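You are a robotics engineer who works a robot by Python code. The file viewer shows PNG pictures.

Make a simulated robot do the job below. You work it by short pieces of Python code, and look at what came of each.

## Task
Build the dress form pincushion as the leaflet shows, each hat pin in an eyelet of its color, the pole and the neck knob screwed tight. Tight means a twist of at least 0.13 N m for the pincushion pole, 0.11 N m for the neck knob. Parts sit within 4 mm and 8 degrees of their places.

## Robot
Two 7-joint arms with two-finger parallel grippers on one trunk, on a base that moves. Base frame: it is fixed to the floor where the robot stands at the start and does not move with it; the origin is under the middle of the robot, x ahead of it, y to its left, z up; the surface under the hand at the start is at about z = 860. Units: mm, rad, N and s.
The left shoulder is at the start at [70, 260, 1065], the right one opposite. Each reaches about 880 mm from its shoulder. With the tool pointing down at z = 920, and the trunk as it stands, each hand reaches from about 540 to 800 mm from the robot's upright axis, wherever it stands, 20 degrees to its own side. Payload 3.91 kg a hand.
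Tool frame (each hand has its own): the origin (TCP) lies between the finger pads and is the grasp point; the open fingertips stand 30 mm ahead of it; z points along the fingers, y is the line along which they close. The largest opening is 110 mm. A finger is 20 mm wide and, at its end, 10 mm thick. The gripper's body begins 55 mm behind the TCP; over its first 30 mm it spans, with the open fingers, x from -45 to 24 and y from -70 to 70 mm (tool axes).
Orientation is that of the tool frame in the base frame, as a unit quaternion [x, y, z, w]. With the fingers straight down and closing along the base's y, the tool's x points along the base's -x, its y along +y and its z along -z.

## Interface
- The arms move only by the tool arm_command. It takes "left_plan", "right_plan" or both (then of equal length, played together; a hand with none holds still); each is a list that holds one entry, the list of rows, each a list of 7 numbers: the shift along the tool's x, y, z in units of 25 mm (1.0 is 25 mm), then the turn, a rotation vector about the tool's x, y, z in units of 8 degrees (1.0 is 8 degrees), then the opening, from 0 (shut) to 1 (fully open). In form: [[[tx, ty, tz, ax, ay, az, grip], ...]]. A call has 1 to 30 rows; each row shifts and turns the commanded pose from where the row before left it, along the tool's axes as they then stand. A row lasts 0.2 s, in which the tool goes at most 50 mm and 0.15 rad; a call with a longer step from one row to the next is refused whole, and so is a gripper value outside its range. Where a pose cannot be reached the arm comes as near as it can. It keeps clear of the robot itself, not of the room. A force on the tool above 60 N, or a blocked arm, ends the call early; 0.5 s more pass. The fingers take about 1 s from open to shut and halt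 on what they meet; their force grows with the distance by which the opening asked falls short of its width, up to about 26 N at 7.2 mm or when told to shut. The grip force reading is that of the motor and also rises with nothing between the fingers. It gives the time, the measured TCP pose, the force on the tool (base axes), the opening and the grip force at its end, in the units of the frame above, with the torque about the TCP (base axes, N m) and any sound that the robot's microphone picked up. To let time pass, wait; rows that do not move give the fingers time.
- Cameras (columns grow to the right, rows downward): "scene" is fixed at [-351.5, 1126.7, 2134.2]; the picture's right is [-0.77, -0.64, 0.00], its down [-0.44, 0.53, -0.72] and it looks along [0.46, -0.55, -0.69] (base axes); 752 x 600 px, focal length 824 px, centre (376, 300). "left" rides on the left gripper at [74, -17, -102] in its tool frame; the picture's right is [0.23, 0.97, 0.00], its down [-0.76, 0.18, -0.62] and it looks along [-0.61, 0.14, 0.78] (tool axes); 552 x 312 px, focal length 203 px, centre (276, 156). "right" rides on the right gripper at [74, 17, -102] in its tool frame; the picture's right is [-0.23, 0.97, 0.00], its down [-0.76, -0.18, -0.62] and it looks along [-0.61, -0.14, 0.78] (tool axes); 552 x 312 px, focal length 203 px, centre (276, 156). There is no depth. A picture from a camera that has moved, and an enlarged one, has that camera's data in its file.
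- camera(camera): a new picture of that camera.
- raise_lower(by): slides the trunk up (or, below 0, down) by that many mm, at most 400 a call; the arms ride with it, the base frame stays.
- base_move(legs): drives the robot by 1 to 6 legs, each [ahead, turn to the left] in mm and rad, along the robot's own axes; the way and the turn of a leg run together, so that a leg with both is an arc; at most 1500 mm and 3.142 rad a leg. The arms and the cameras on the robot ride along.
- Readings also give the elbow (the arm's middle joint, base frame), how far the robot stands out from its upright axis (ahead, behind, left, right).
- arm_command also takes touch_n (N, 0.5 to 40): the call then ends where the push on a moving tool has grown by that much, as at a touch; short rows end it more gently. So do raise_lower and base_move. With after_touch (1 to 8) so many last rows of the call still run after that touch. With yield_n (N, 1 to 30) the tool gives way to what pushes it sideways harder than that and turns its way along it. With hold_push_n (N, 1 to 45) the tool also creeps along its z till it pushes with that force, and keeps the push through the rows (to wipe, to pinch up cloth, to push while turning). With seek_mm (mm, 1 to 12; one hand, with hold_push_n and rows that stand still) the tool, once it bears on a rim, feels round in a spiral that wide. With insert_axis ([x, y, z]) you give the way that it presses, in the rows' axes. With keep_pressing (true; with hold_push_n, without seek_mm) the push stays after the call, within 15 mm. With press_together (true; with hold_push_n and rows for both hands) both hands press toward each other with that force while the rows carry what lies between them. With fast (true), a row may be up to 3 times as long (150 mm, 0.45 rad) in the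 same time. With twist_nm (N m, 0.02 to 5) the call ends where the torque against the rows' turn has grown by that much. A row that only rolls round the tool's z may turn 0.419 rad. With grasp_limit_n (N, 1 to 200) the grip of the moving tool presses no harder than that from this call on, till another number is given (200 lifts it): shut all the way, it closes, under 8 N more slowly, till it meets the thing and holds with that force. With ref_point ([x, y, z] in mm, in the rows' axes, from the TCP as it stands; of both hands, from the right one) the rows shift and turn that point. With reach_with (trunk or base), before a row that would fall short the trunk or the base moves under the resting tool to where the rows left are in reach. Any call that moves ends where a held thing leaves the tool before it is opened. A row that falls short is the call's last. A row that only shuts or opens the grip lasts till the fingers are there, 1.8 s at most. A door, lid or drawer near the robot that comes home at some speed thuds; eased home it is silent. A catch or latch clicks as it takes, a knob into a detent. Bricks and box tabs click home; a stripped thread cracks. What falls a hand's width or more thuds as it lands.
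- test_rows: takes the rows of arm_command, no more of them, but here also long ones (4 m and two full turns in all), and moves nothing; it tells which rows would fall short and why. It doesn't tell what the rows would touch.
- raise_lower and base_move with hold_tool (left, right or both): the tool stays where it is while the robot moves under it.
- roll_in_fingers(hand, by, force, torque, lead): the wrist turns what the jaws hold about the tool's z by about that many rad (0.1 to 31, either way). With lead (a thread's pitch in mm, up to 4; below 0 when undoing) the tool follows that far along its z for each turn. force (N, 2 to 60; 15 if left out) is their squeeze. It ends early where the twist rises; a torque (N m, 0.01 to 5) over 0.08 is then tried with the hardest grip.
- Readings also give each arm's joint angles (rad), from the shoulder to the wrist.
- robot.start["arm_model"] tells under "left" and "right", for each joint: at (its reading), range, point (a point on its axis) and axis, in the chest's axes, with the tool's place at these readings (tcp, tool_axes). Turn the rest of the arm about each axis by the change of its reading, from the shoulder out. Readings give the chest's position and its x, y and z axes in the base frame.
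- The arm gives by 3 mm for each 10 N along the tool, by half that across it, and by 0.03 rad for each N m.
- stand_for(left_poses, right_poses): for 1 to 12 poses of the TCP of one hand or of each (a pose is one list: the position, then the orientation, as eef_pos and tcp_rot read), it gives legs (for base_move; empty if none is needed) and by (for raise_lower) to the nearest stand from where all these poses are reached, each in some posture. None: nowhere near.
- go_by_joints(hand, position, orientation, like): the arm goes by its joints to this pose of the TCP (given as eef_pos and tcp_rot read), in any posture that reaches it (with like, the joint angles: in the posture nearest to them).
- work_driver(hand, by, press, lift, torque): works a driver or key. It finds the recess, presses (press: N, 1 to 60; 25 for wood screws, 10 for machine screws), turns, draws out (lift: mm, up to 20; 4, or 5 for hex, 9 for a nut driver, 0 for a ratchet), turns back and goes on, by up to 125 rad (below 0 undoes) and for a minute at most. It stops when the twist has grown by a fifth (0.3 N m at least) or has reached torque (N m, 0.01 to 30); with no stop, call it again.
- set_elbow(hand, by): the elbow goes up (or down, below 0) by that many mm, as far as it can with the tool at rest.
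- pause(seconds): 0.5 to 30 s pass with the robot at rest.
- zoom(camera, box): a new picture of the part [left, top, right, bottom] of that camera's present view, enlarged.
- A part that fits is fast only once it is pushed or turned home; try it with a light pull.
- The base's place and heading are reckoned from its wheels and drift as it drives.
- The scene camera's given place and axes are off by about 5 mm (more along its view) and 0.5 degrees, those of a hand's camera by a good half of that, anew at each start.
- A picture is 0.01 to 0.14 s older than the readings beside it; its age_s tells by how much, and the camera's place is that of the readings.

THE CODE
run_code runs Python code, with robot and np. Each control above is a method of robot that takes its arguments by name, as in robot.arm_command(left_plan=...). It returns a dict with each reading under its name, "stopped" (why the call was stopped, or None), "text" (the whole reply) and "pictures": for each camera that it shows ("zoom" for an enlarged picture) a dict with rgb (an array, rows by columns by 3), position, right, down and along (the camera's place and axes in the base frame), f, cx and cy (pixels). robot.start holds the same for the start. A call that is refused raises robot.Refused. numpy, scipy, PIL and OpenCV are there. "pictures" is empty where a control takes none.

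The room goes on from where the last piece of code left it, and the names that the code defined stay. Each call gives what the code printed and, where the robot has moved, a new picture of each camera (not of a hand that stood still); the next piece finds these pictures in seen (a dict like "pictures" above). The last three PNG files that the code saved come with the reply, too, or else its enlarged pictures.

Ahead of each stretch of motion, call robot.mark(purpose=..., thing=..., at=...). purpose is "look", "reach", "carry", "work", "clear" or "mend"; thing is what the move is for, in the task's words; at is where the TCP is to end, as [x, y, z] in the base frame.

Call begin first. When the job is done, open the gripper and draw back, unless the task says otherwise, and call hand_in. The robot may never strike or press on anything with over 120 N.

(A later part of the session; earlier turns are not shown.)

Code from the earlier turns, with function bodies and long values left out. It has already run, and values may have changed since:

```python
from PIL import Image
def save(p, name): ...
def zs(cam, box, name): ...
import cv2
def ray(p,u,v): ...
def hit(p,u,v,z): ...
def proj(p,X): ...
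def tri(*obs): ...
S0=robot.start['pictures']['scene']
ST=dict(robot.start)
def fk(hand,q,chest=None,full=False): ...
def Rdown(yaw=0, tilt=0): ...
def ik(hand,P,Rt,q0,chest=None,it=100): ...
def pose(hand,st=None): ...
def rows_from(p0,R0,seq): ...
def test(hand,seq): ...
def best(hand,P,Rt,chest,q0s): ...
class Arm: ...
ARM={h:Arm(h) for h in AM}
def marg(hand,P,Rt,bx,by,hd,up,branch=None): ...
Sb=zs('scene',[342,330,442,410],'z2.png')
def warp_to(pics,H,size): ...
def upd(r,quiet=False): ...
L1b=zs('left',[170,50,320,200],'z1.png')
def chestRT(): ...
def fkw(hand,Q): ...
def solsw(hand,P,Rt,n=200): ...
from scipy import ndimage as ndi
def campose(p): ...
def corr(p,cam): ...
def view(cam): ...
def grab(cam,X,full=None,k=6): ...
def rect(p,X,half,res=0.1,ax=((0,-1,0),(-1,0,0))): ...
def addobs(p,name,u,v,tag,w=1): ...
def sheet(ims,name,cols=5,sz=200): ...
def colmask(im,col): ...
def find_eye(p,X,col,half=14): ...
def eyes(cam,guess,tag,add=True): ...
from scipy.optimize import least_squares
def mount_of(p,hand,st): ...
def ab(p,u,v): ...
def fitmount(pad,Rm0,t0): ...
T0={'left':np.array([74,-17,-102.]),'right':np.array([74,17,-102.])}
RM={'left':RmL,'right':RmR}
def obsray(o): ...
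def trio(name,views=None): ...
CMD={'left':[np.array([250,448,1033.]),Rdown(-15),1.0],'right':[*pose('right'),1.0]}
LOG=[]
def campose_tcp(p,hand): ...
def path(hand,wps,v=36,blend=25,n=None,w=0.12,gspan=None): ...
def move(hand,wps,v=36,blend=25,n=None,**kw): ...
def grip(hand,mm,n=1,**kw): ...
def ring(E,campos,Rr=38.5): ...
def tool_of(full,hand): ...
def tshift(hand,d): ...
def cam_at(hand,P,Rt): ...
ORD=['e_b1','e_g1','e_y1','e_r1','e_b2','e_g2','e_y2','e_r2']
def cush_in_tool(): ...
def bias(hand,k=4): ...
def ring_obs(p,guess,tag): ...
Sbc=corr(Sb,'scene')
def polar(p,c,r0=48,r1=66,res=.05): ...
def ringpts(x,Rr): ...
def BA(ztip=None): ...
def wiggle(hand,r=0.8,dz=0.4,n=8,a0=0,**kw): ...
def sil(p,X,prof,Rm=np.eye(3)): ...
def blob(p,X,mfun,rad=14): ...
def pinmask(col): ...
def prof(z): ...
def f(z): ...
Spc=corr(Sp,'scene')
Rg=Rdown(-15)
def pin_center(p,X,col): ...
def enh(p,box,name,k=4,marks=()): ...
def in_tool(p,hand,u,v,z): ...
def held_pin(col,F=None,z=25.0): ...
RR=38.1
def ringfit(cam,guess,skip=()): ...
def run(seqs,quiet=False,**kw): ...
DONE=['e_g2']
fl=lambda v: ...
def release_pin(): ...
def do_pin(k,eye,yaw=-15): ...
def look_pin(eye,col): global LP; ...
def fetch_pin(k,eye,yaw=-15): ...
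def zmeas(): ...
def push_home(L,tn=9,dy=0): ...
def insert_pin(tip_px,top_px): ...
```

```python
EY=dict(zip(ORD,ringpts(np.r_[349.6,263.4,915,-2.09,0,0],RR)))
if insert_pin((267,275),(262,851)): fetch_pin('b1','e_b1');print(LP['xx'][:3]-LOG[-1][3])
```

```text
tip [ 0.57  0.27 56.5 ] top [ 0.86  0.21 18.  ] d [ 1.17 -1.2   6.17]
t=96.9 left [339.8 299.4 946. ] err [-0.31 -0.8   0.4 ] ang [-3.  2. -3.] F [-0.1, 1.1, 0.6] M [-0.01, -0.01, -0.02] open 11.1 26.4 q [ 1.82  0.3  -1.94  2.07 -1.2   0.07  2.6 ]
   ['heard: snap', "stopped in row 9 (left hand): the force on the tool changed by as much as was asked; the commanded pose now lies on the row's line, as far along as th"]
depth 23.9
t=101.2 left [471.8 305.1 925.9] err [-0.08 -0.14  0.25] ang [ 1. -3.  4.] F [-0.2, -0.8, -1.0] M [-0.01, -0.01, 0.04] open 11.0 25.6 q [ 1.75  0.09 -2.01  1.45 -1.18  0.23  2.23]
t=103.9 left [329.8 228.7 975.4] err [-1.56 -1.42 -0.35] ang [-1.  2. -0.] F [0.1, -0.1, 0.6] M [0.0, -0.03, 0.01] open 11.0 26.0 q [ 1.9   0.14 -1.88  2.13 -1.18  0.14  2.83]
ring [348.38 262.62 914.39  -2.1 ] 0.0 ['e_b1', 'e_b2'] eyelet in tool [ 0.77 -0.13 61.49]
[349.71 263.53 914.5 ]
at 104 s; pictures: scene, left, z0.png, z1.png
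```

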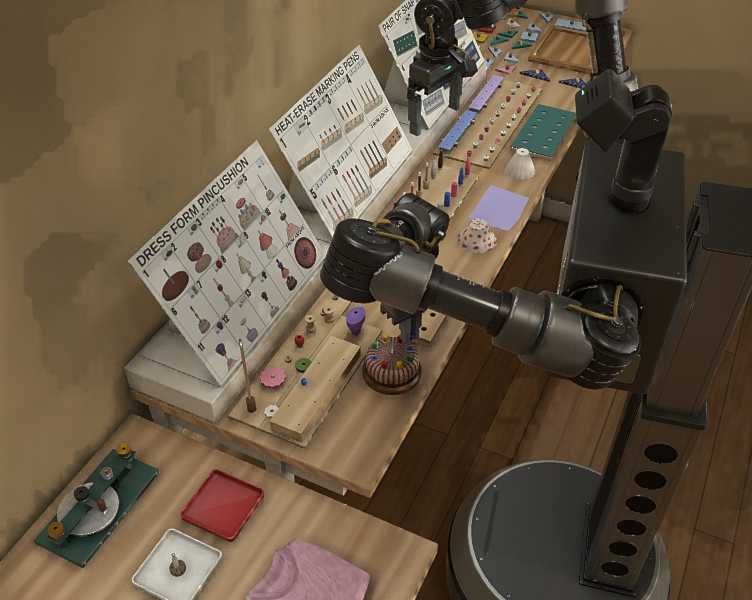

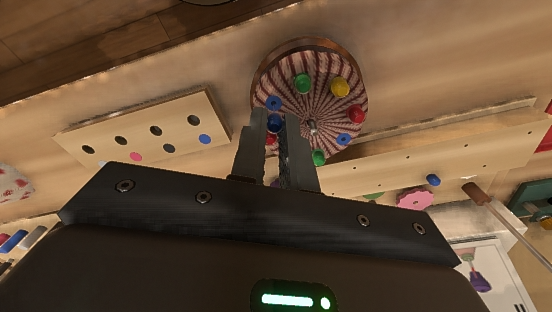

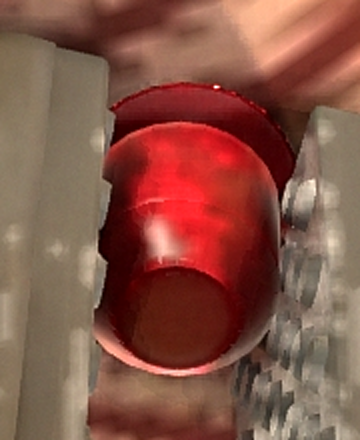

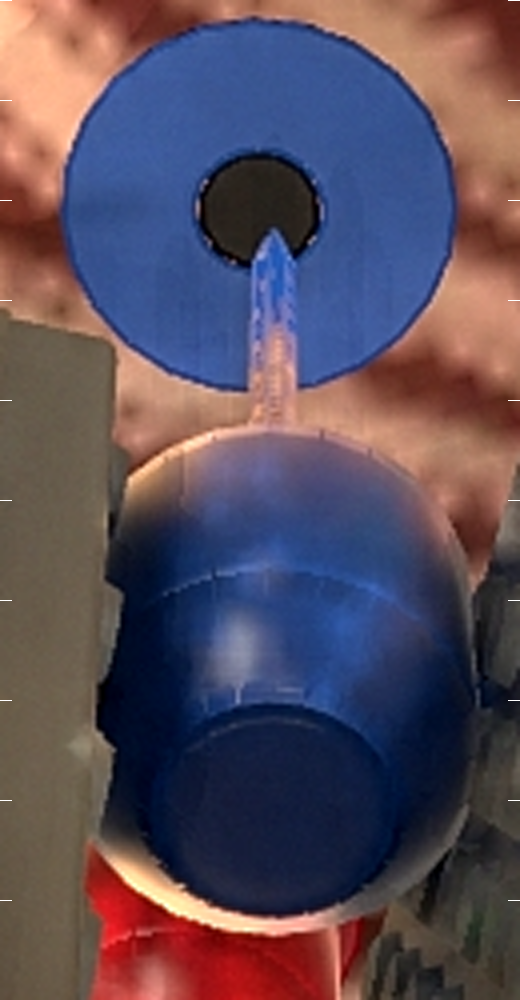

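```python
if insert_pin((274,228),(273,808)): fetch_pin('b2','e_b2');print(LP['xx'][:3]-LOG[-1][3])
```

```text
tip [ 2.29  0.11 56.5 ] top [ 2.29  0.2  18.  ] d [-1.52 -0.25  4.99]
t=106.2 left [332.2 229.6 946.8] err [-0.47 -0.5   2.31] ang [-1.  1.  1.] F [-0.3, -0.2, 3.2] M [0.0, -0.01, 0.01] open 11.0 25.6 q [ 1.83  0.12 -1.92  2.11 -1.18  0.07  2.81]
   ['heard: snap']
depth 23.3
t=110.8 left [441.6 422.5 926.3] err [ 0.32 -0.61  0.9 ] ang [-3.  3. -2.] F [0.4, -0.9, 0.9] M [-0.02, -0.03, 0.0] open 10.8 25.8 q [ 1.81  0.31 -2.13  1.5  -1.1   0.26  2.04]
t=113.2 left [367.9 297.  975.4] err [-0.99 -0.18  0.03] ang [-2.  3. -3.] F [-0.5, 0.5, 0.3] M [0.01, -0.02, -0.02] open 10.8 26.1 q [ 1.89  0.26 -1.94  1.97 -1.19  0.18  2.55]
ring [348.75 262.25 915.    -2.09] 0.0 ['e_b2'] eyelet in tool [ 0.84 -0.96 61.66]
[349.23 262.84 914.35]
at 113 s; pictures: scene, left, z0.png, z1.png
```

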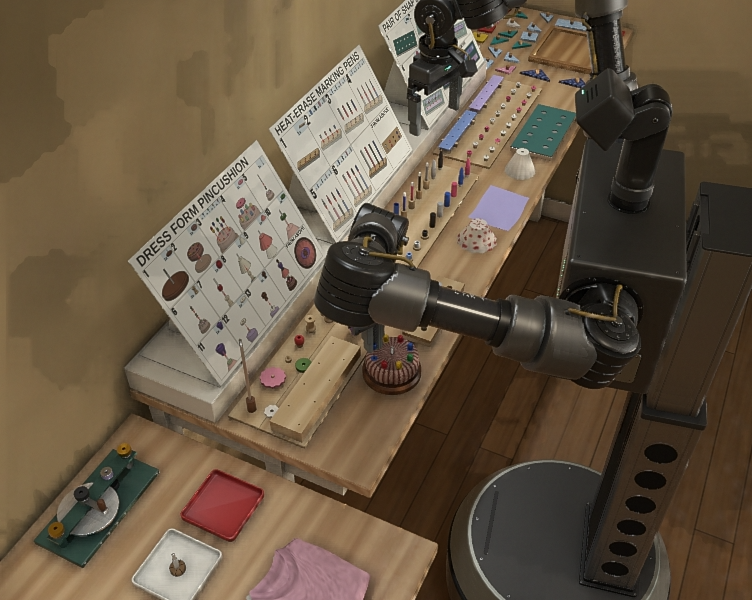

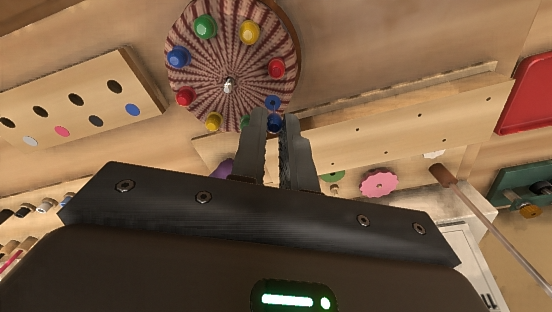

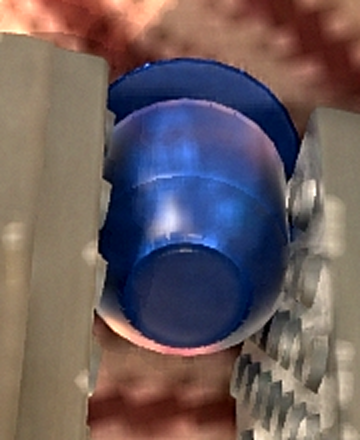

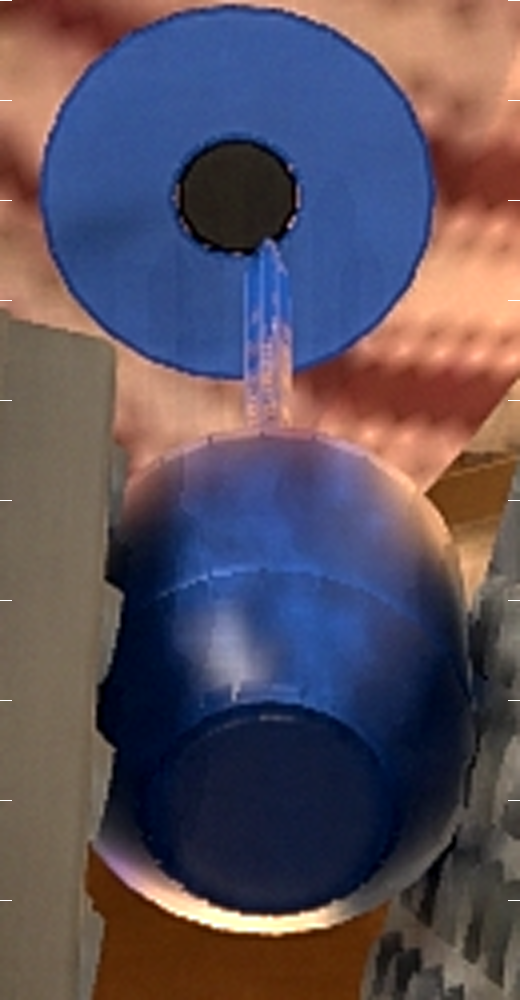

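```python
def bycmd(p,hand):
    """the same picture, placed by the commanded pose (steadier than the readings)"""
    raw=dict(p['raw']);P,Rt,_=CMD[hand];Rc=Rt@RM[hand]
    raw['position']=P+Rt@T0[hand];raw['right'],raw['down'],raw['along']=Rc.T;return corr(raw,hand)
def cview(h): return bycmd(view(h),h)
def cgrab(h,X,F=None,k=6): return bycmd(grab(h,X,F or cview(h),k),h)
Ha=cgrab('left',[349.6,263.4,930]);Hb=cgrab('left',[509,439,880]);Hc=cgrab('left',[493,518,890])
ok=insert_pin((269,238),(270,807));print(ok)
Hd=cgrab('left',[349.6,263.4,930])
Sp2=corr(robot.zoom(camera='scene',box=[215,330,340,430])['pictures']['zoom'],'scene')
Image.fromarray(np.vstack([np.hstack([Ha['rgb'],Hd['rgb']]),np.hstack([Hb['rgb'],Hc['rgb']])]).astype(np.uint8)).save('z1.png');save(Sp2,'z2.png')
```

```text
tip [ 1.9   0.03 56.5 ] top [ 2.3   0.11 18.  ] d [-1.06 -0.99  5.16]
t=115.4 left [370.  296.  947.2] err [-0.42 -0.24  2.97] ang [-2.  1. -3.] F [0.0, -0.3, 3.0] M [-0.03, -0.04, 0.03] open 10.8 25.7 q [ 1.84  0.24 -1.98  1.95 -1.16  0.12  2.54]
   ['heard: snap']
depth 23.1
True
at 115 s; pictures: scene, left, z0.png, z1.png, z2.png
```

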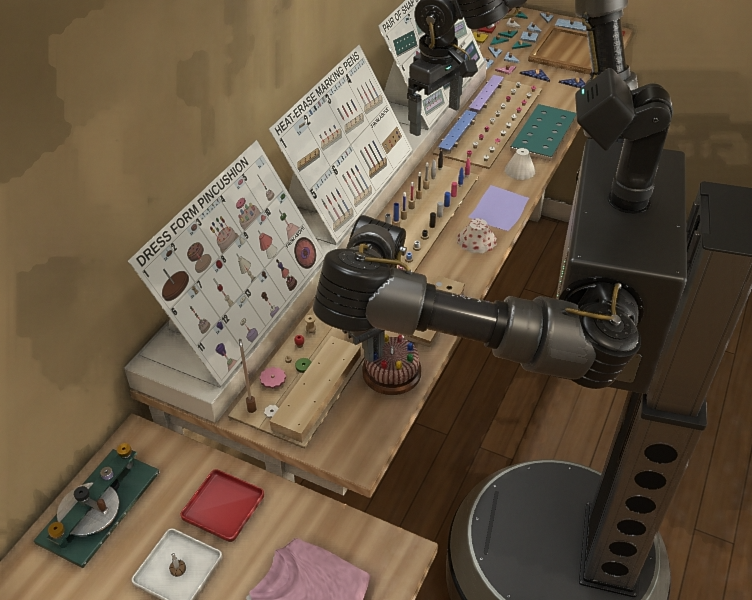

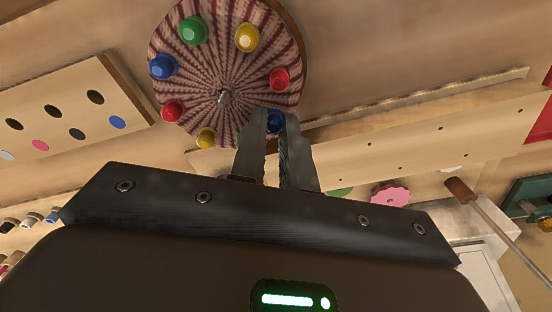

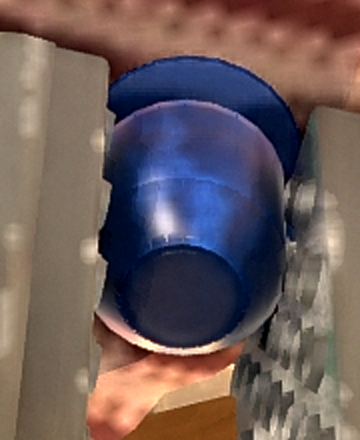

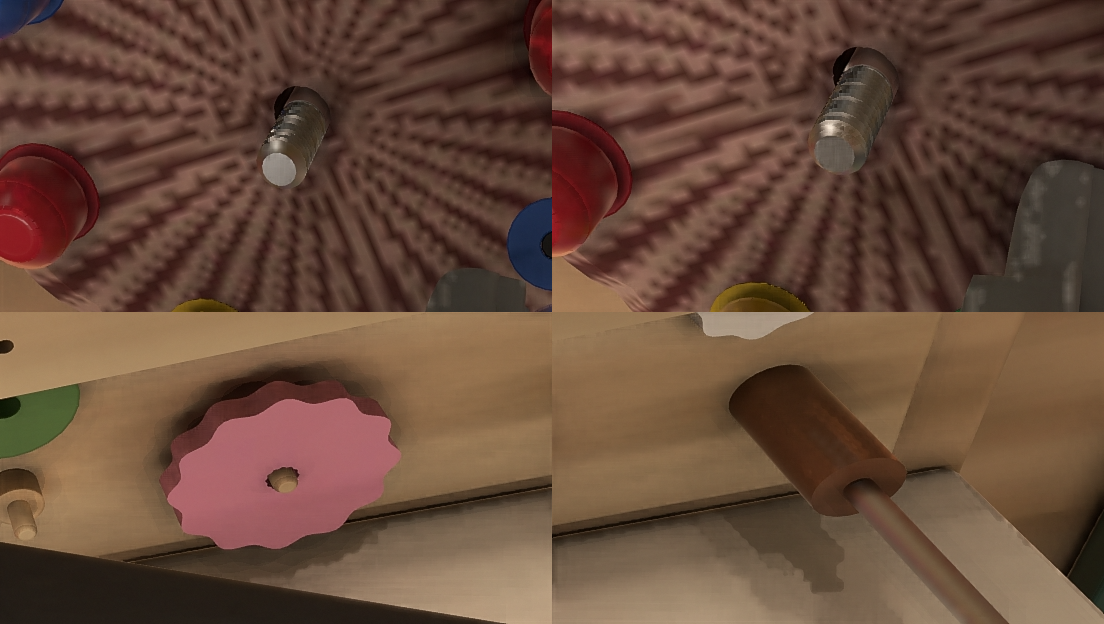

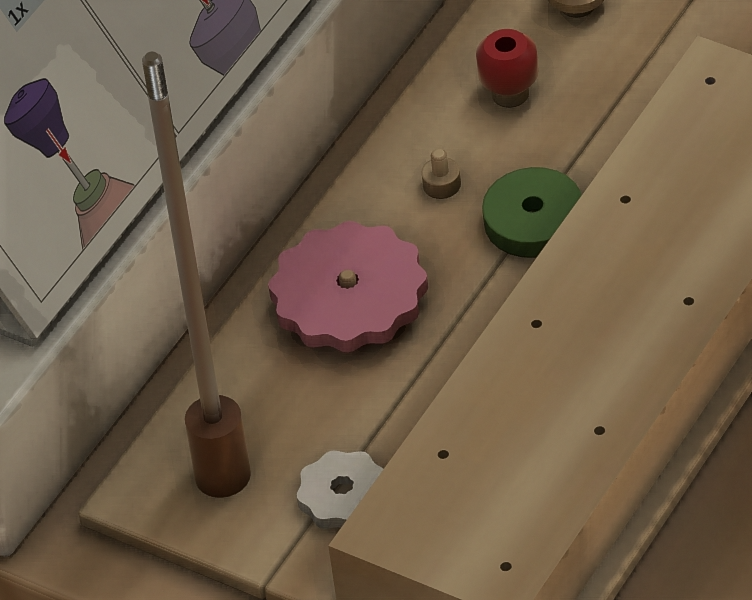

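```python
print('stud',hit(Ha,279,169,934.7),hit(Ha,301,107,915), hit(Hd,282,154,934.7))
print('pink hole',tri((Hb,283,167),(Sp2,347,280)),hit(Hb,283,167,880))
print('pole blk top',tri((Hc,307,174),(Sp2,212,414)))
print('pole top', [(z,hit(Sp2,151,57,z)) for z in (1060,1064,1068)], hit(Sp2,222,474,866))
X=tri((Hb,283,167),(Sp2,347,280))[0]
ims=[rect(p,X,35,.1)[0] for p in (Hb,Sp2)]
for im in ims:
    for r_ in (250,270): cv2.circle(im,(350,350),r_,(255,255,255),1)
Image.fromarray(np.hstack(ims)).save('z1.png')
print(tri((Hb,349,86),(Sp2,347,339)) )
```

```text
stud [348.9  264.16 934.7 ] [348.04 263.5  915.  ] [347.23 265.42 934.7 ]
pink hole (array([512.25, 441.07, 879.63]), [0.5, 0.5]) [511.09 440.69 880.  ]
pole blk top (array([492.07, 518.61, 896.77]), [1.3, 1.3])
pole top [(1060, array([ 496.39,  515.92, 1060.  ])), (1064, array([ 493.24,  518.21, 1064.  ])), (1068, array([ 490.09,  520.49, 1068.  ]))] [493.75 517.99 866.  ]
(array([497.46, 455.33, 870.86]), [2.5, 2.5])
at 115 s; pictures: z1.png
```

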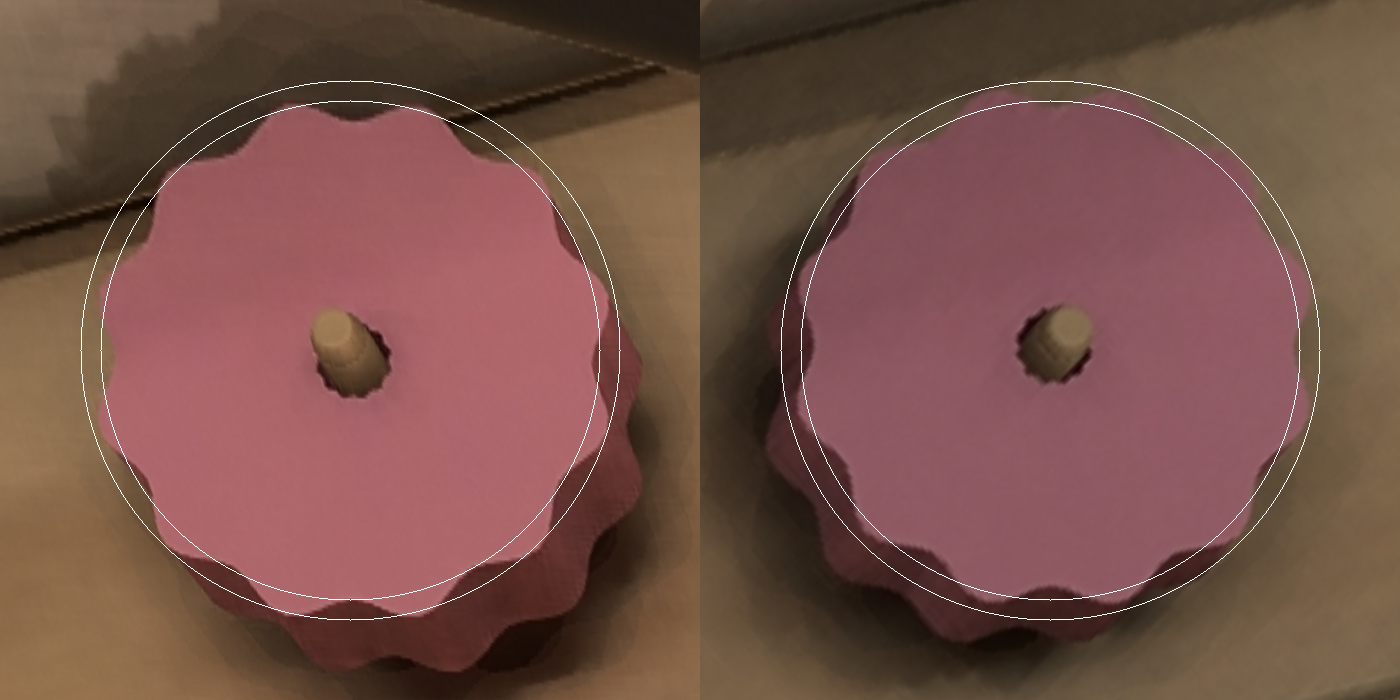

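```python
L1c=corr(L1b,'left');S0c=corr(S0,'scene')
led=tri((Spc,47,470),(L1c,409,237));lf=tri((Spc,107,355),(L1c,369,247));print(led,lf)
nT=np.array([np.cos(np.radians(14.7)),np.sin(np.radians(14.7)),0]);tT=np.array([-nT[1],nT[0],0])
for z in (895,905,915): print(z,hit(Spc,47,470,z)@nT,hit(Spc,107,355,z)@nT,hit(Spc,107,355,z)@tT, hit(S0c,333,262,z)@nT, hit(L1c,409,237,z)@nT,hit(L1c,369,247,z)@nT,hit(L1c,369,247,z)@tT)
print('ledge foot',hit(Spc,80,595,860)@nT,hit(Hb,552,173,860)@nT,hit(Hc,395,157,860)@nT, hit(Hc,395,157,860), hit(Spc,80,595,860))
for t in (lf[0]@tT,):
    o,d=ray(S0c,128,260);X=o+d*(t-o@tT)/(d@tT);print('top',X,X@nT)
print('pink',np.array([512,441,0])@nT,'pole',np.array([493,518,0])@nT)
```

```text
(array([526.98, 581.9 , 913.13]), [1.8, 1.8]) (array([541.86, 546.05, 919.51]), [0.9, 0.9])
895 669.9448738789381 678.1023972433211 374.08178952847817 652.7818197110438 670.7032512008508 683.6054380234552 392.6345211691098
905 664.1199098549819 672.2116347544669 380.5902056247915 647.095292632563 662.0950639217477 674.6005552173191 391.93433064259597
915 658.2949458310259 666.3208722656128 387.09862172110496 641.4087655540822 653.4868766426447 665.5956724111832 391.2341401160821
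ledge foot 656.4075550781935 653.1122360522602 654.6692296050483 [524.24 581.6  860.  ] [526.02 581.67 860.  ]
top [ 687.24  584.19 1186.98] 812.9887883883143
pink 607.1483429831483 pole 608.3096174134366
at 115 s; pictures: none, as the robot has not moved
```

```python
F=view('left')
def tool_ray(p,hand,u,v):
    Pc,Rc_=campose_tcp(p['raw'],hand);o,d=ray(p,u,v);return Rc_.T@(o-Pc),Rc_.T@d
for u,v in ((106,162),(58,217),(425,208),(461,265)):
    o,d=tool_ray(F,'left',u,v);print((u,v),o+d*(24-o[0])/d[0],o+d*(-55-o[2])/d[2])
# overlay a box on the scene picture of the right hand (free standing)
Pr,Rr_=pose('right');Sz=cgrab_s=corr(robot.zoom(camera='scene',box=[380,0,520,140])['pictures']['zoom'],'scene')
im=np.asarray(Sz['rgb']).astype(np.uint8).copy();im=np.clip(im*1.6,0,255).astype(np.uint8)
B=np.array([[x_,y_,z_] for z_ in(-55,-85) for x_,y_ in((-45,-70),(-45,70),(24,70),(24,-70))]);uv=proj(Sz,Pr+B@Rr_.T).astype(int)
for i in range(4):
    for a,b in((i,(i+1)%4),(4+i,4+(i+1)%4),(i,i+4)): cv2.line(im,tuple(uv[a]),tuple(uv[b]),(255,255,0),1)
for X in ([10,55,30],[-10,55,30],[10,-55,30],[-10,-55,30],[74,17,-102],[0,0,-135],[0,0,-190]): cv2.circle(im,tuple(proj(Sz,Pr+Rr_@X).astype(int)),3,(255,0,255),-1)
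Image.fromarray(im).save('z1.png')
```

```text
(106, 162) [ 24.   -53.41 -56.76] [ 22.11 -54.93 -55.  ]
(58, 217) [ 24.   -52.15 -74.64] [-11.58 -79.77 -55.  ]
(425, 208) [ 24.    52.59 -54.17] [ 24.84  51.37 -55.  ]
(461, 265) [ 24.    51.04 -74.52] [-11.2  100.84 -55.  ]
at 115 s; pictures: z1.png
```

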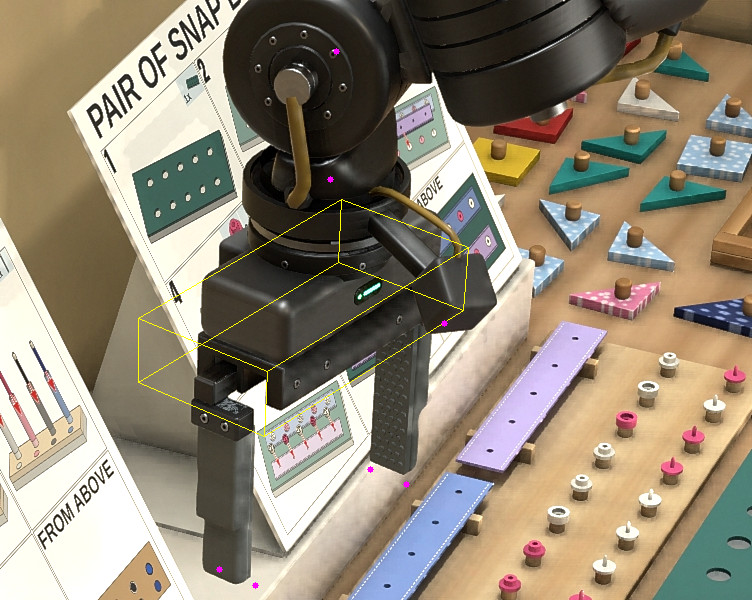

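```python
def ikw(hand,P,Rt,q0=None):
    c,Rc=chestRT();q,e=ik(hand,Rc.T@(np.array(P,float)-c),Rc.T@Rt,ST[hand+'_joint angles'] if q0 is None else q0,[0,0,0]);return q,e
def joints_w(hand,q):
    c,Rc=chestRT();p,Rm,pts,axs=ARM[hand].fkb(np.atleast_2d(q));return pts[0]@Rc.T+c,axs[0]@Rc.T
for P in ([512,441,905],[426,481,927]):
    q,e=ikw('left',P,Rdown(0),[1.78,.25,-2.12,1.3,-1.12,.3,2.1]);pts,axs=joints_w('left',q);print(q,e);print(pts[3:],axs[3:])
    d=np.array([493,518,1064])-pts[4];a=d@axs[4];print('pole top: along j5',a,'radial',np.linalg.norm(d-a*axs[4]))
pts,axs=joints_w('right',ST['right_joint angles']);print(pts[3:],axs[3:])
im2=im.copy()
for t in (-60,-40,-20,0,20,40):
    X=pts[4]+axs[4]*t;cv2.circle(im2,tuple(proj(Sz,X).astype(int)),3,(0,255,0),-1);print(t,proj(Sz,X))
print(Sz['f']/((pts[4]-Sz['position'])@Sz['along']))
Image.fromarray(im2).save('z1.png')
```

```text
[ 1.7   0.13 -2.18  1.   -1.12  0.42  2.05] 1.2606955600880651e-05
[[ 280.08  448.92 1245.19]
 [ 497.46  413.23 1165.88]
 [ 511.92  441.04 1095.03]
 [ 511.91  441.03 1040.03]] [[-0.21  0.52 -0.82]
 [-0.42 -0.81 -0.4 ]
 [-0.89  0.46 -0.  ]
 [ 0.   -0.    1.  ]]
pole top: along j5 -41.87090916733475 radial 140.08543662564253
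[ 1.8   0.42 -2.12  1.45 -1.14  0.26  2.15] 2.2949620096777794e-06
[[ 208.88  534.31 1277.95]
 [ 415.17  464.53 1191.95]
 [ 425.93  481.04 1117.02]
 [ 425.91  481.03 1062.02]] [[-0.22  0.42 -0.88]
 [-0.53 -0.81 -0.25]
 [-0.84  0.55 -0.  ]
 [ 0.   -0.    1.  ]]
pole top: along j5 -51.9711085196675 radial 150.29408012210703
[[ 305.79 -228.13 1569.64]
 [ 392.02  -13.22 1535.07]
 [ 458.8     7.31 1501.45]
 [ 458.27    7.51 1446.45]] [[-0.85  0.4   0.34]
 [ 0.42  0.12  0.9 ]
 [-0.29  0.96  0.  ]
 [-0.01  0.   -1.  ]]
-60 [559.4  143.29]
-40 [542.93  96.59]
-20 [526.23  49.22]
0 [509.28   1.17]
20 [492.1  -47.56]
40 [474.66 -97.01]
2.5434981400567254
at 115 s; pictures: z1.png
```

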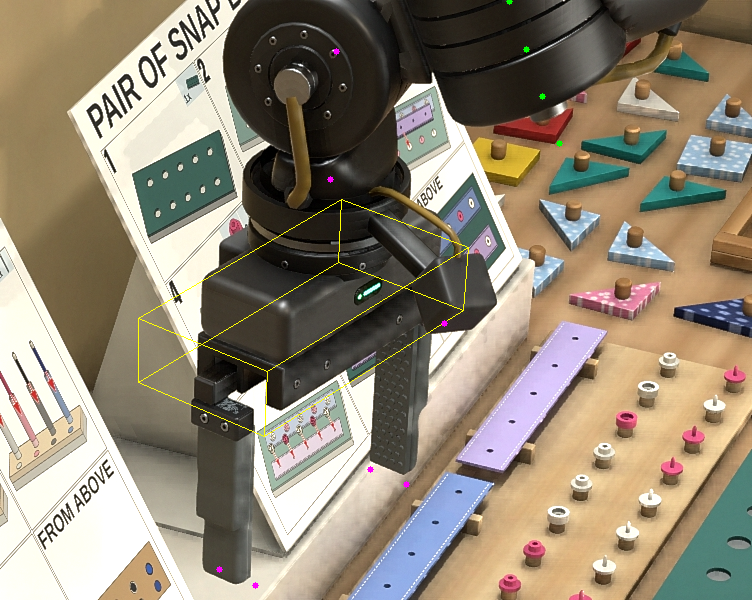

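```python
release_pin()
PK=np.array([511.8,441.0,879.6])
robot.mark(purpose='reach',thing='pink flower disc',at=fl(PK+[0,0,25.5]))
p0=CMD['left'][0]
r=move('left',[([p0[0],p0[1],978],None,19/110),([PK[0]-5,PK[1]-5,968],Rdown(0),64/110),(PK+[0,0,45],Rdown(0),64/110)],v=32,blend=16)
F=cview('left');Ia=cgrab('left',PK,F,k=3)
def pinkmask(im):
    h=cv2.cvtColor(im,cv2.COLOR_RGB2HSV).astype(int);return ((h[...,0]>160)|(h[...,0]<2))&(h[...,1]>70)&(h[...,2]>70)
im,P=rect(Ia,PK,35,.1)
for r_ in (36,263): cv2.circle(im,(350,350),r_,(255,255,255),1)
Image.fromarray(im).save('z1.png')
Ib=cgrab('left',[493,518,890],F,k=4);save(Ib,'z2.png')
```

```text
t=118.9 left [511.2 439.8 925.4] err [ 0.43 -1.14  1.72] ang [-3. -2. -5.] F [-0.5, 0.6, -0.1] M [-0.01, 0.01, 0.03] open 64.1 0.0 q [ 1.75  0.14 -2.19  1.05 -1.12  0.44  2.08]
at 119 s; pictures: scene, left, z1.png, z2.png
```

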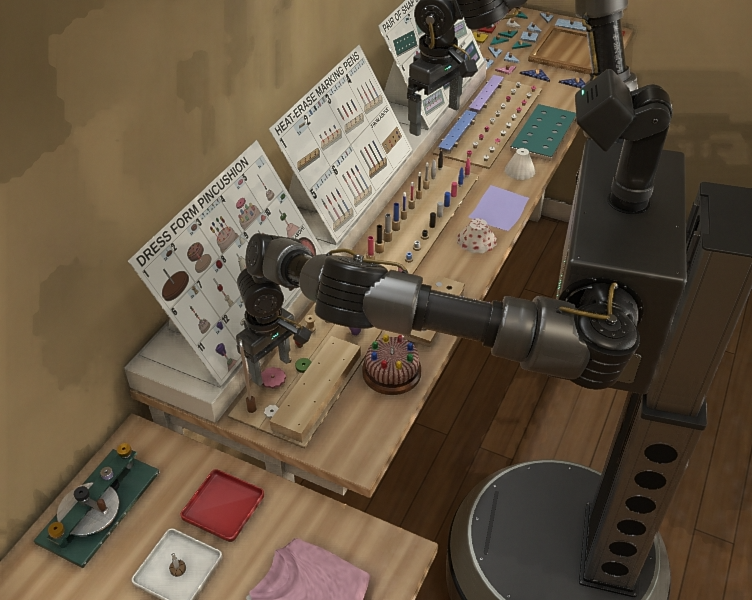

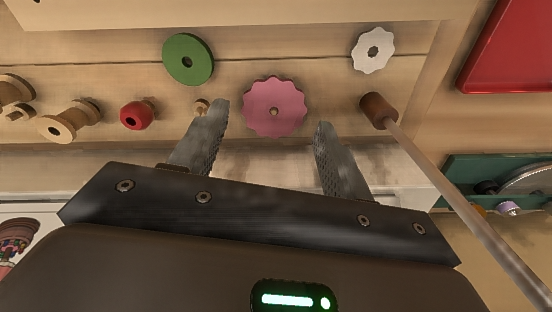

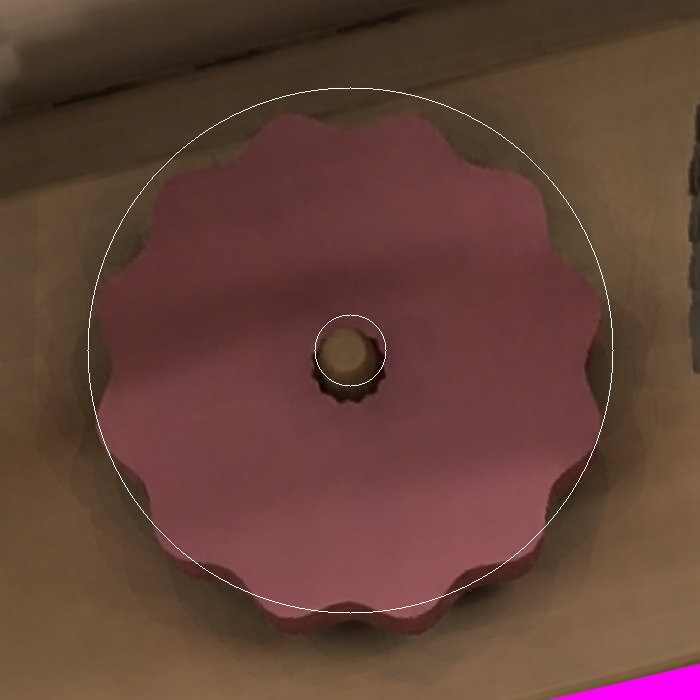

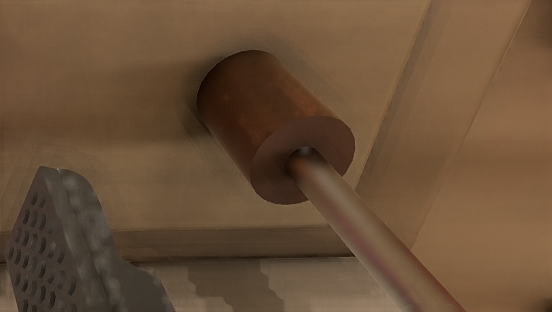

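```python
print('pink',tri((Ia,*proj(Ia,[510.3,441.1,879.6])),(Hb,283,167)))
print('pole blk',tri((Ib,304,160),(Hc,307,174)),tri((Ib,304,160),(Sp2,212,414)))
Ic=cgrab('left',[455,495,872],F);Id=cgrab('left',[487,372,876],F);Ie=cgrab('left',[535,336,890],F);If=cgrab('left',[551,290,895],F);Ig=cgrab('left',[541,240,895],F)
Sp3=corr(robot.zoom(camera='scene',box=[290,255,390,335])['pictures']['zoom'],'scene')
Image.fromarray(np.vstack([np.hstack([Ic['rgb'],Id['rgb']]),np.hstack([Ie['rgb'],If['rgb']])]).astype(np.uint8)).save('z1.png');save(Sp3,'z2.png')
r=move('left',[([510.4,441.1,905.0],None,60/110)],v=10)
r=grip('left',0)
Ja=cgrab('left',CMD['left'][0]-[0,0,25],k=3);save(Ja,'z3.png')
```

```text
pink (array([510.34, 440.72, 880.29]), [0.5, 0.5])
pole blk (array([489.13, 516.92, 897.78]), [0.2, 0.2]) (array([491.03, 518.36, 897.45]), [1.8, 1.8])
t=120.0 left [510.2 440.4 906.1] err [ 0.13 -0.24  1.85] ang [-2. -3. -0.] F [0.7, -0.8, 0.5] M [-0.04, 0.0, 0.04] open 60.0 0.1 q [ 1.71  0.14 -2.19  1.04 -1.1   0.41  2.08]
t=121.1 left [510.6 440.5 905.9] err [ 0.56 -0.15  1.64] ang [-3. -2. -0.] F [0.4, -0.8, -0.1] M [0.0, 0.01, 0.0] open 47.2 25.9 q [ 1.71  0.14 -2.19  1.03 -1.1   0.42  2.08]
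at 121 s; pictures: scene, left, z1.png, z2.png, z3.png
```

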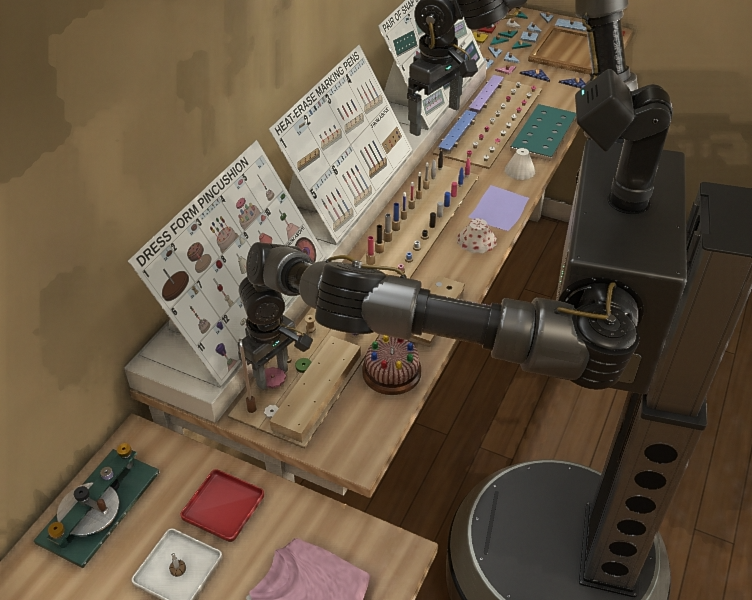

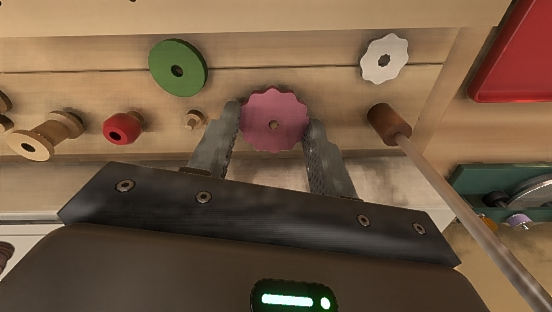

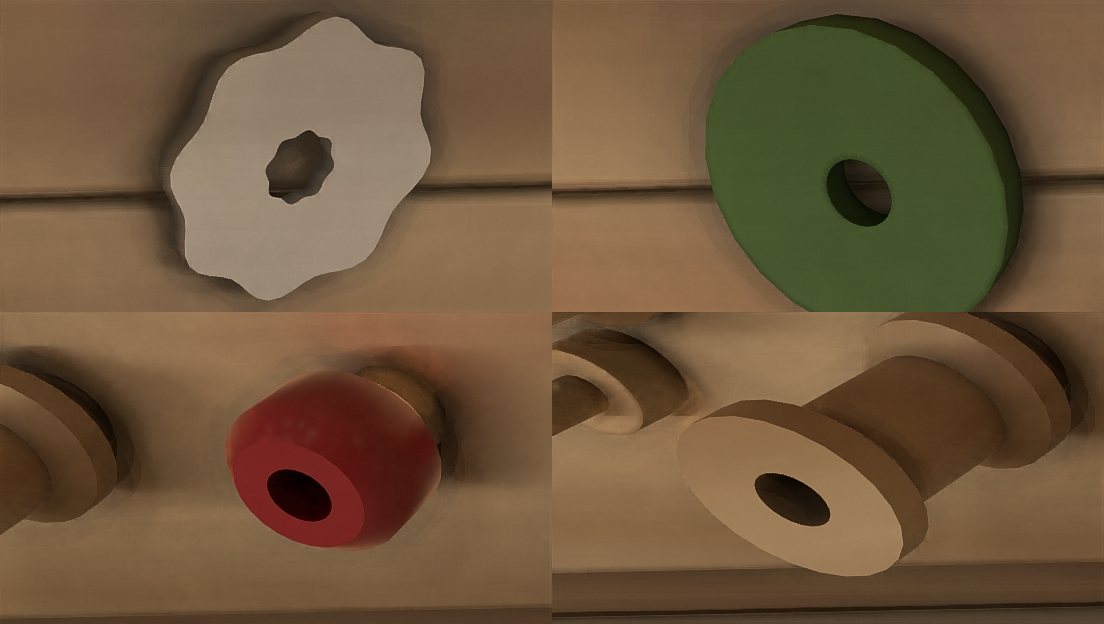

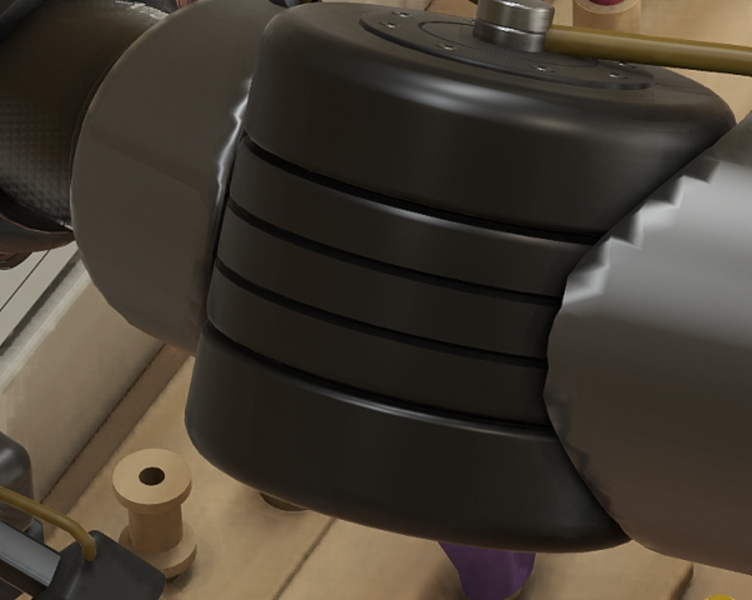

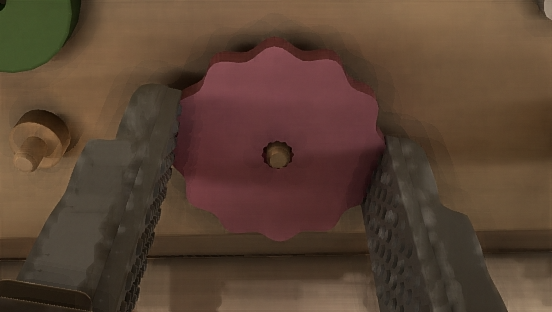

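```python
CMD['left'][0]=CMD['left'][0]+[0,0,1.0]
STUD=np.array([349.3,263.9,934.9])
robot.mark(purpose='carry',thing='pink flower disc',at=fl(STUD+[0,0,26]))
p0=CMD['left'][0].copy();H=STUD-Rg@[32,0,0]+[0,0,42]
r=move('left',[(p0+[0,0,22],None,None),(p0+[-12,-12,72],None,None),(H+[12,14,3],Rg,None),(H,Rg,None)],v=32,blend=16)
def tool_rect(hand,X,half=8,res=.04,F=None,k=6):
    """top view of the tool-frame plane through X; right=+y, up=+x"""
    P,Rt,_=CMD[hand];p=cgrab(hand,P+Rt@np.array(X,float),F,k);im,_=rect(p,P+Rt@np.array(X,float),half,res,ax=(Rt[:,1],-Rt[:,0]))
    c=im.astype(float);m=~((im[...,0]==255)&(im[...,1]==0));lo,hi=np.percentile(c[m],.5),np.percentile(c[m],99.7);im=np.clip((c-lo)/(hi-lo)*255,0,255).astype(np.uint8)
    n=im.shape[0];im[n//2,::8]=(0,255,255);im[::8,n//2]=(0,255,255);return im,p
def px2tool(X,u,v,n=400,res=.04): return np.array([X[0]-(v-n/2)*res,X[1]+(u-n/2)*res,X[2]])
Xa=[0,0,25.5];Xb=[32,0,42]
a,pa=tool_rect('left',Xa);b,pb=tool_rect('left',Xb);c,_=tool_rect('left',Xa,32,.16,k=3)
Image.fromarray(np.hstack([a,b,c])).save('z1.png')
```

```text
t=123.8 left [378.5 254.2 977.2] err [-0.73 -1.88  0.64] ang [-0. -1.  3.] F [-0.5, 0.2, -0.3] M [-0.01, 0.02, -0.01] open 47.2 25.8 q [ 1.88  0.15 -1.9   1.93 -1.21  0.18  2.63]
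at 124 s; pictures: scene, left, z1.png
```

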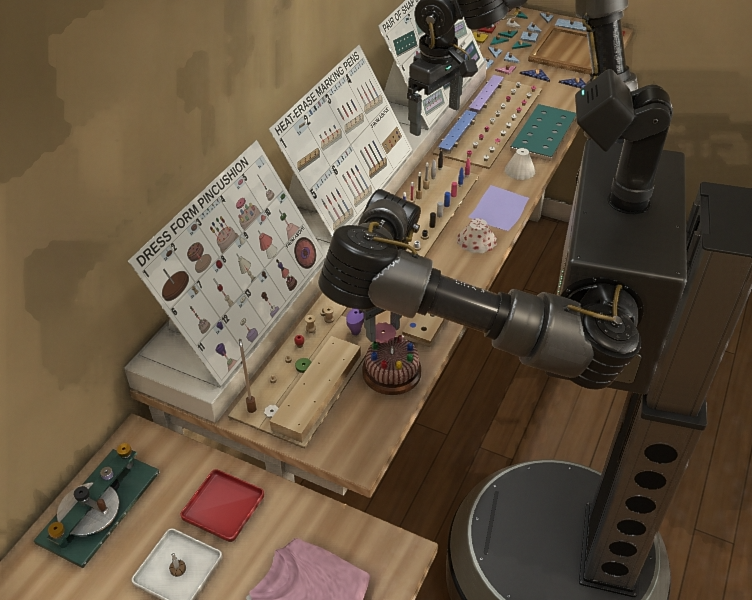

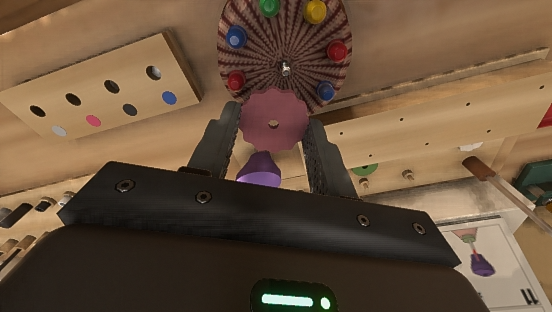

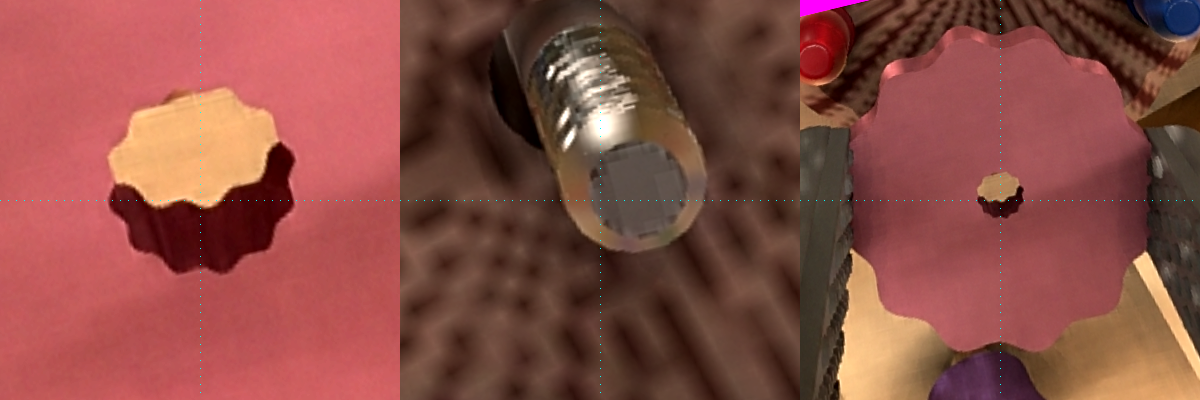

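```python
Sb2=corr(robot.zoom(camera='scene',box=[342,330,442,410])['pictures']['zoom'],'scene')
a=np.asarray(Sb['rgb']).astype(np.uint8);b=np.asarray(Sb2['rgb']).astype(np.uint8)
m=a.copy();m[...,0]=cv2.cvtColor(b,cv2.COLOR_RGB2GRAY);m[...,1]=m[...,2]=cv2.cvtColor(a,cv2.COLOR_RGB2GRAY)
Image.fromarray(np.clip(np.hstack([b[:520,120:640],m[:520,120:640]])*1.8,0,255).astype(np.uint8)).save('z1.png')
print(LOG[-1])
```

```text
('left', array([380.21, 255.62, 976.9 ]), array([-1.71, -1.42,  0.3 ]), array([ 0.25, -2.34,  0.98]), array([ 1.72, -2.24,  3.17]), array([-2.64,  0.29,  3.68]))
at 124 s; pictures: z1.png
```

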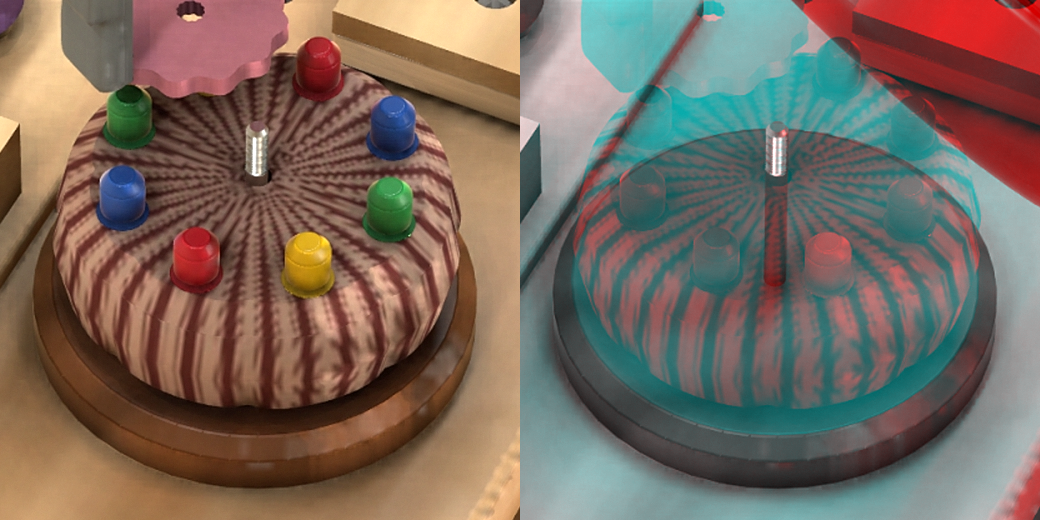

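```python
def plane_img(hand,C,half=56,res=.2,k=2):
    F=cview(hand);p=cgrab(hand,C,F,k);im,P=rect(p,C,half,res);return im,p
def plane_shift(ref,cur,mask,res=.2):
    """apparent shift (base x,y) and scale of the plane in cur against ref"""
    g=lambda im:(lambda a:a-cv2.GaussianBlur(a,(0,0),12))(cv2.GaussianBlur(cv2.cvtColor(im,cv2.COLOR_RGB2GRAY).astype(np.float32),(0,0),2))
    A,B=g(ref),g(cur);n=A.shape[0];vv,uu=np.nonzero(mask);vv=vv[::5];uu=uu[::5];a=A[vv,uu];a=a/a.std()
    def f(x):
        c,s_=np.cos(x[3])*(1+x[2]),np.sin(x[3])*(1+x[2]);U=n/2+c*(uu-n/2)-s_*(vv-n/2)+x[0];V=n/2+s_*(uu-n/2)+c*(vv-n/2)+x[1]
        b=ndi.map_coordinates(B,[V,U],order=1);return b/b.std()-a
    b=min(((np.abs(f([i,j,0,0])).mean(),i,j) for i in range(-12,13,3) for j in range(-12,13,3)))
    s=least_squares(f,[b[1]+.1,b[2]+.1,0,0],loss='soft_l1',f_scale=.5,diff_step=None,x_scale=[1,1,.005,.005],method='trf',jac=lambda x:np.stack([(f(x+d)-f(x-d))/(2*d.sum()) for d in np.diag([.3,.3,.001,.001])],1))
    return np.array([-s.x[1],-s.x[0]])*res,s.x[2],s.x[3],np.abs(s.fun).mean()
C0=np.array([349.3,263.9,914.6]);REF,pREF=plane_img('left',C0)
st_t=px2tool(Xb,239,189);hole_t=px2tool(Xa,201,180);STUD_ref=CMD['left'][0]+CMD['left'][1]@st_t
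d=st_t-hole_t;print(d,STUD_ref)
r=move('left',[(tshift('left',[d[0],d[1],7]),None,None)],v=14)
CUR,pCUR=plane_img('left',C0)
Sb3=corr(robot.zoom(camera='scene',box=[342,320,442,400])['pictures']['zoom'],'scene')
Image.fromarray(np.hstack([REF,CUR])).save('z1.png');save(Sb3,'z2.png');print(proj(Sb3,hit(Sbc,377,126.5,934.9)),proj(Sb3,hit(Sbc,377,126.5,934.9)+[0,0,9.5]))
```

```text
[31.64  1.52 16.5 ] [349.28 265.52 934.9 ]
t=125.3 left [349.5 265.9 970. ] err [ 0.06 -0.27  0.03] ang [-0. -1.  3.] F [-0.7, 0.0, -0.9] M [0.0, -0.02, -0.01] open 47.2 25.9 q [ 1.87  0.21 -1.91  2.06 -1.19  0.14  2.69]
[434.82 181.16] [435.42 156.57]
at 125 s; pictures: scene, left, z1.png, z2.png
```

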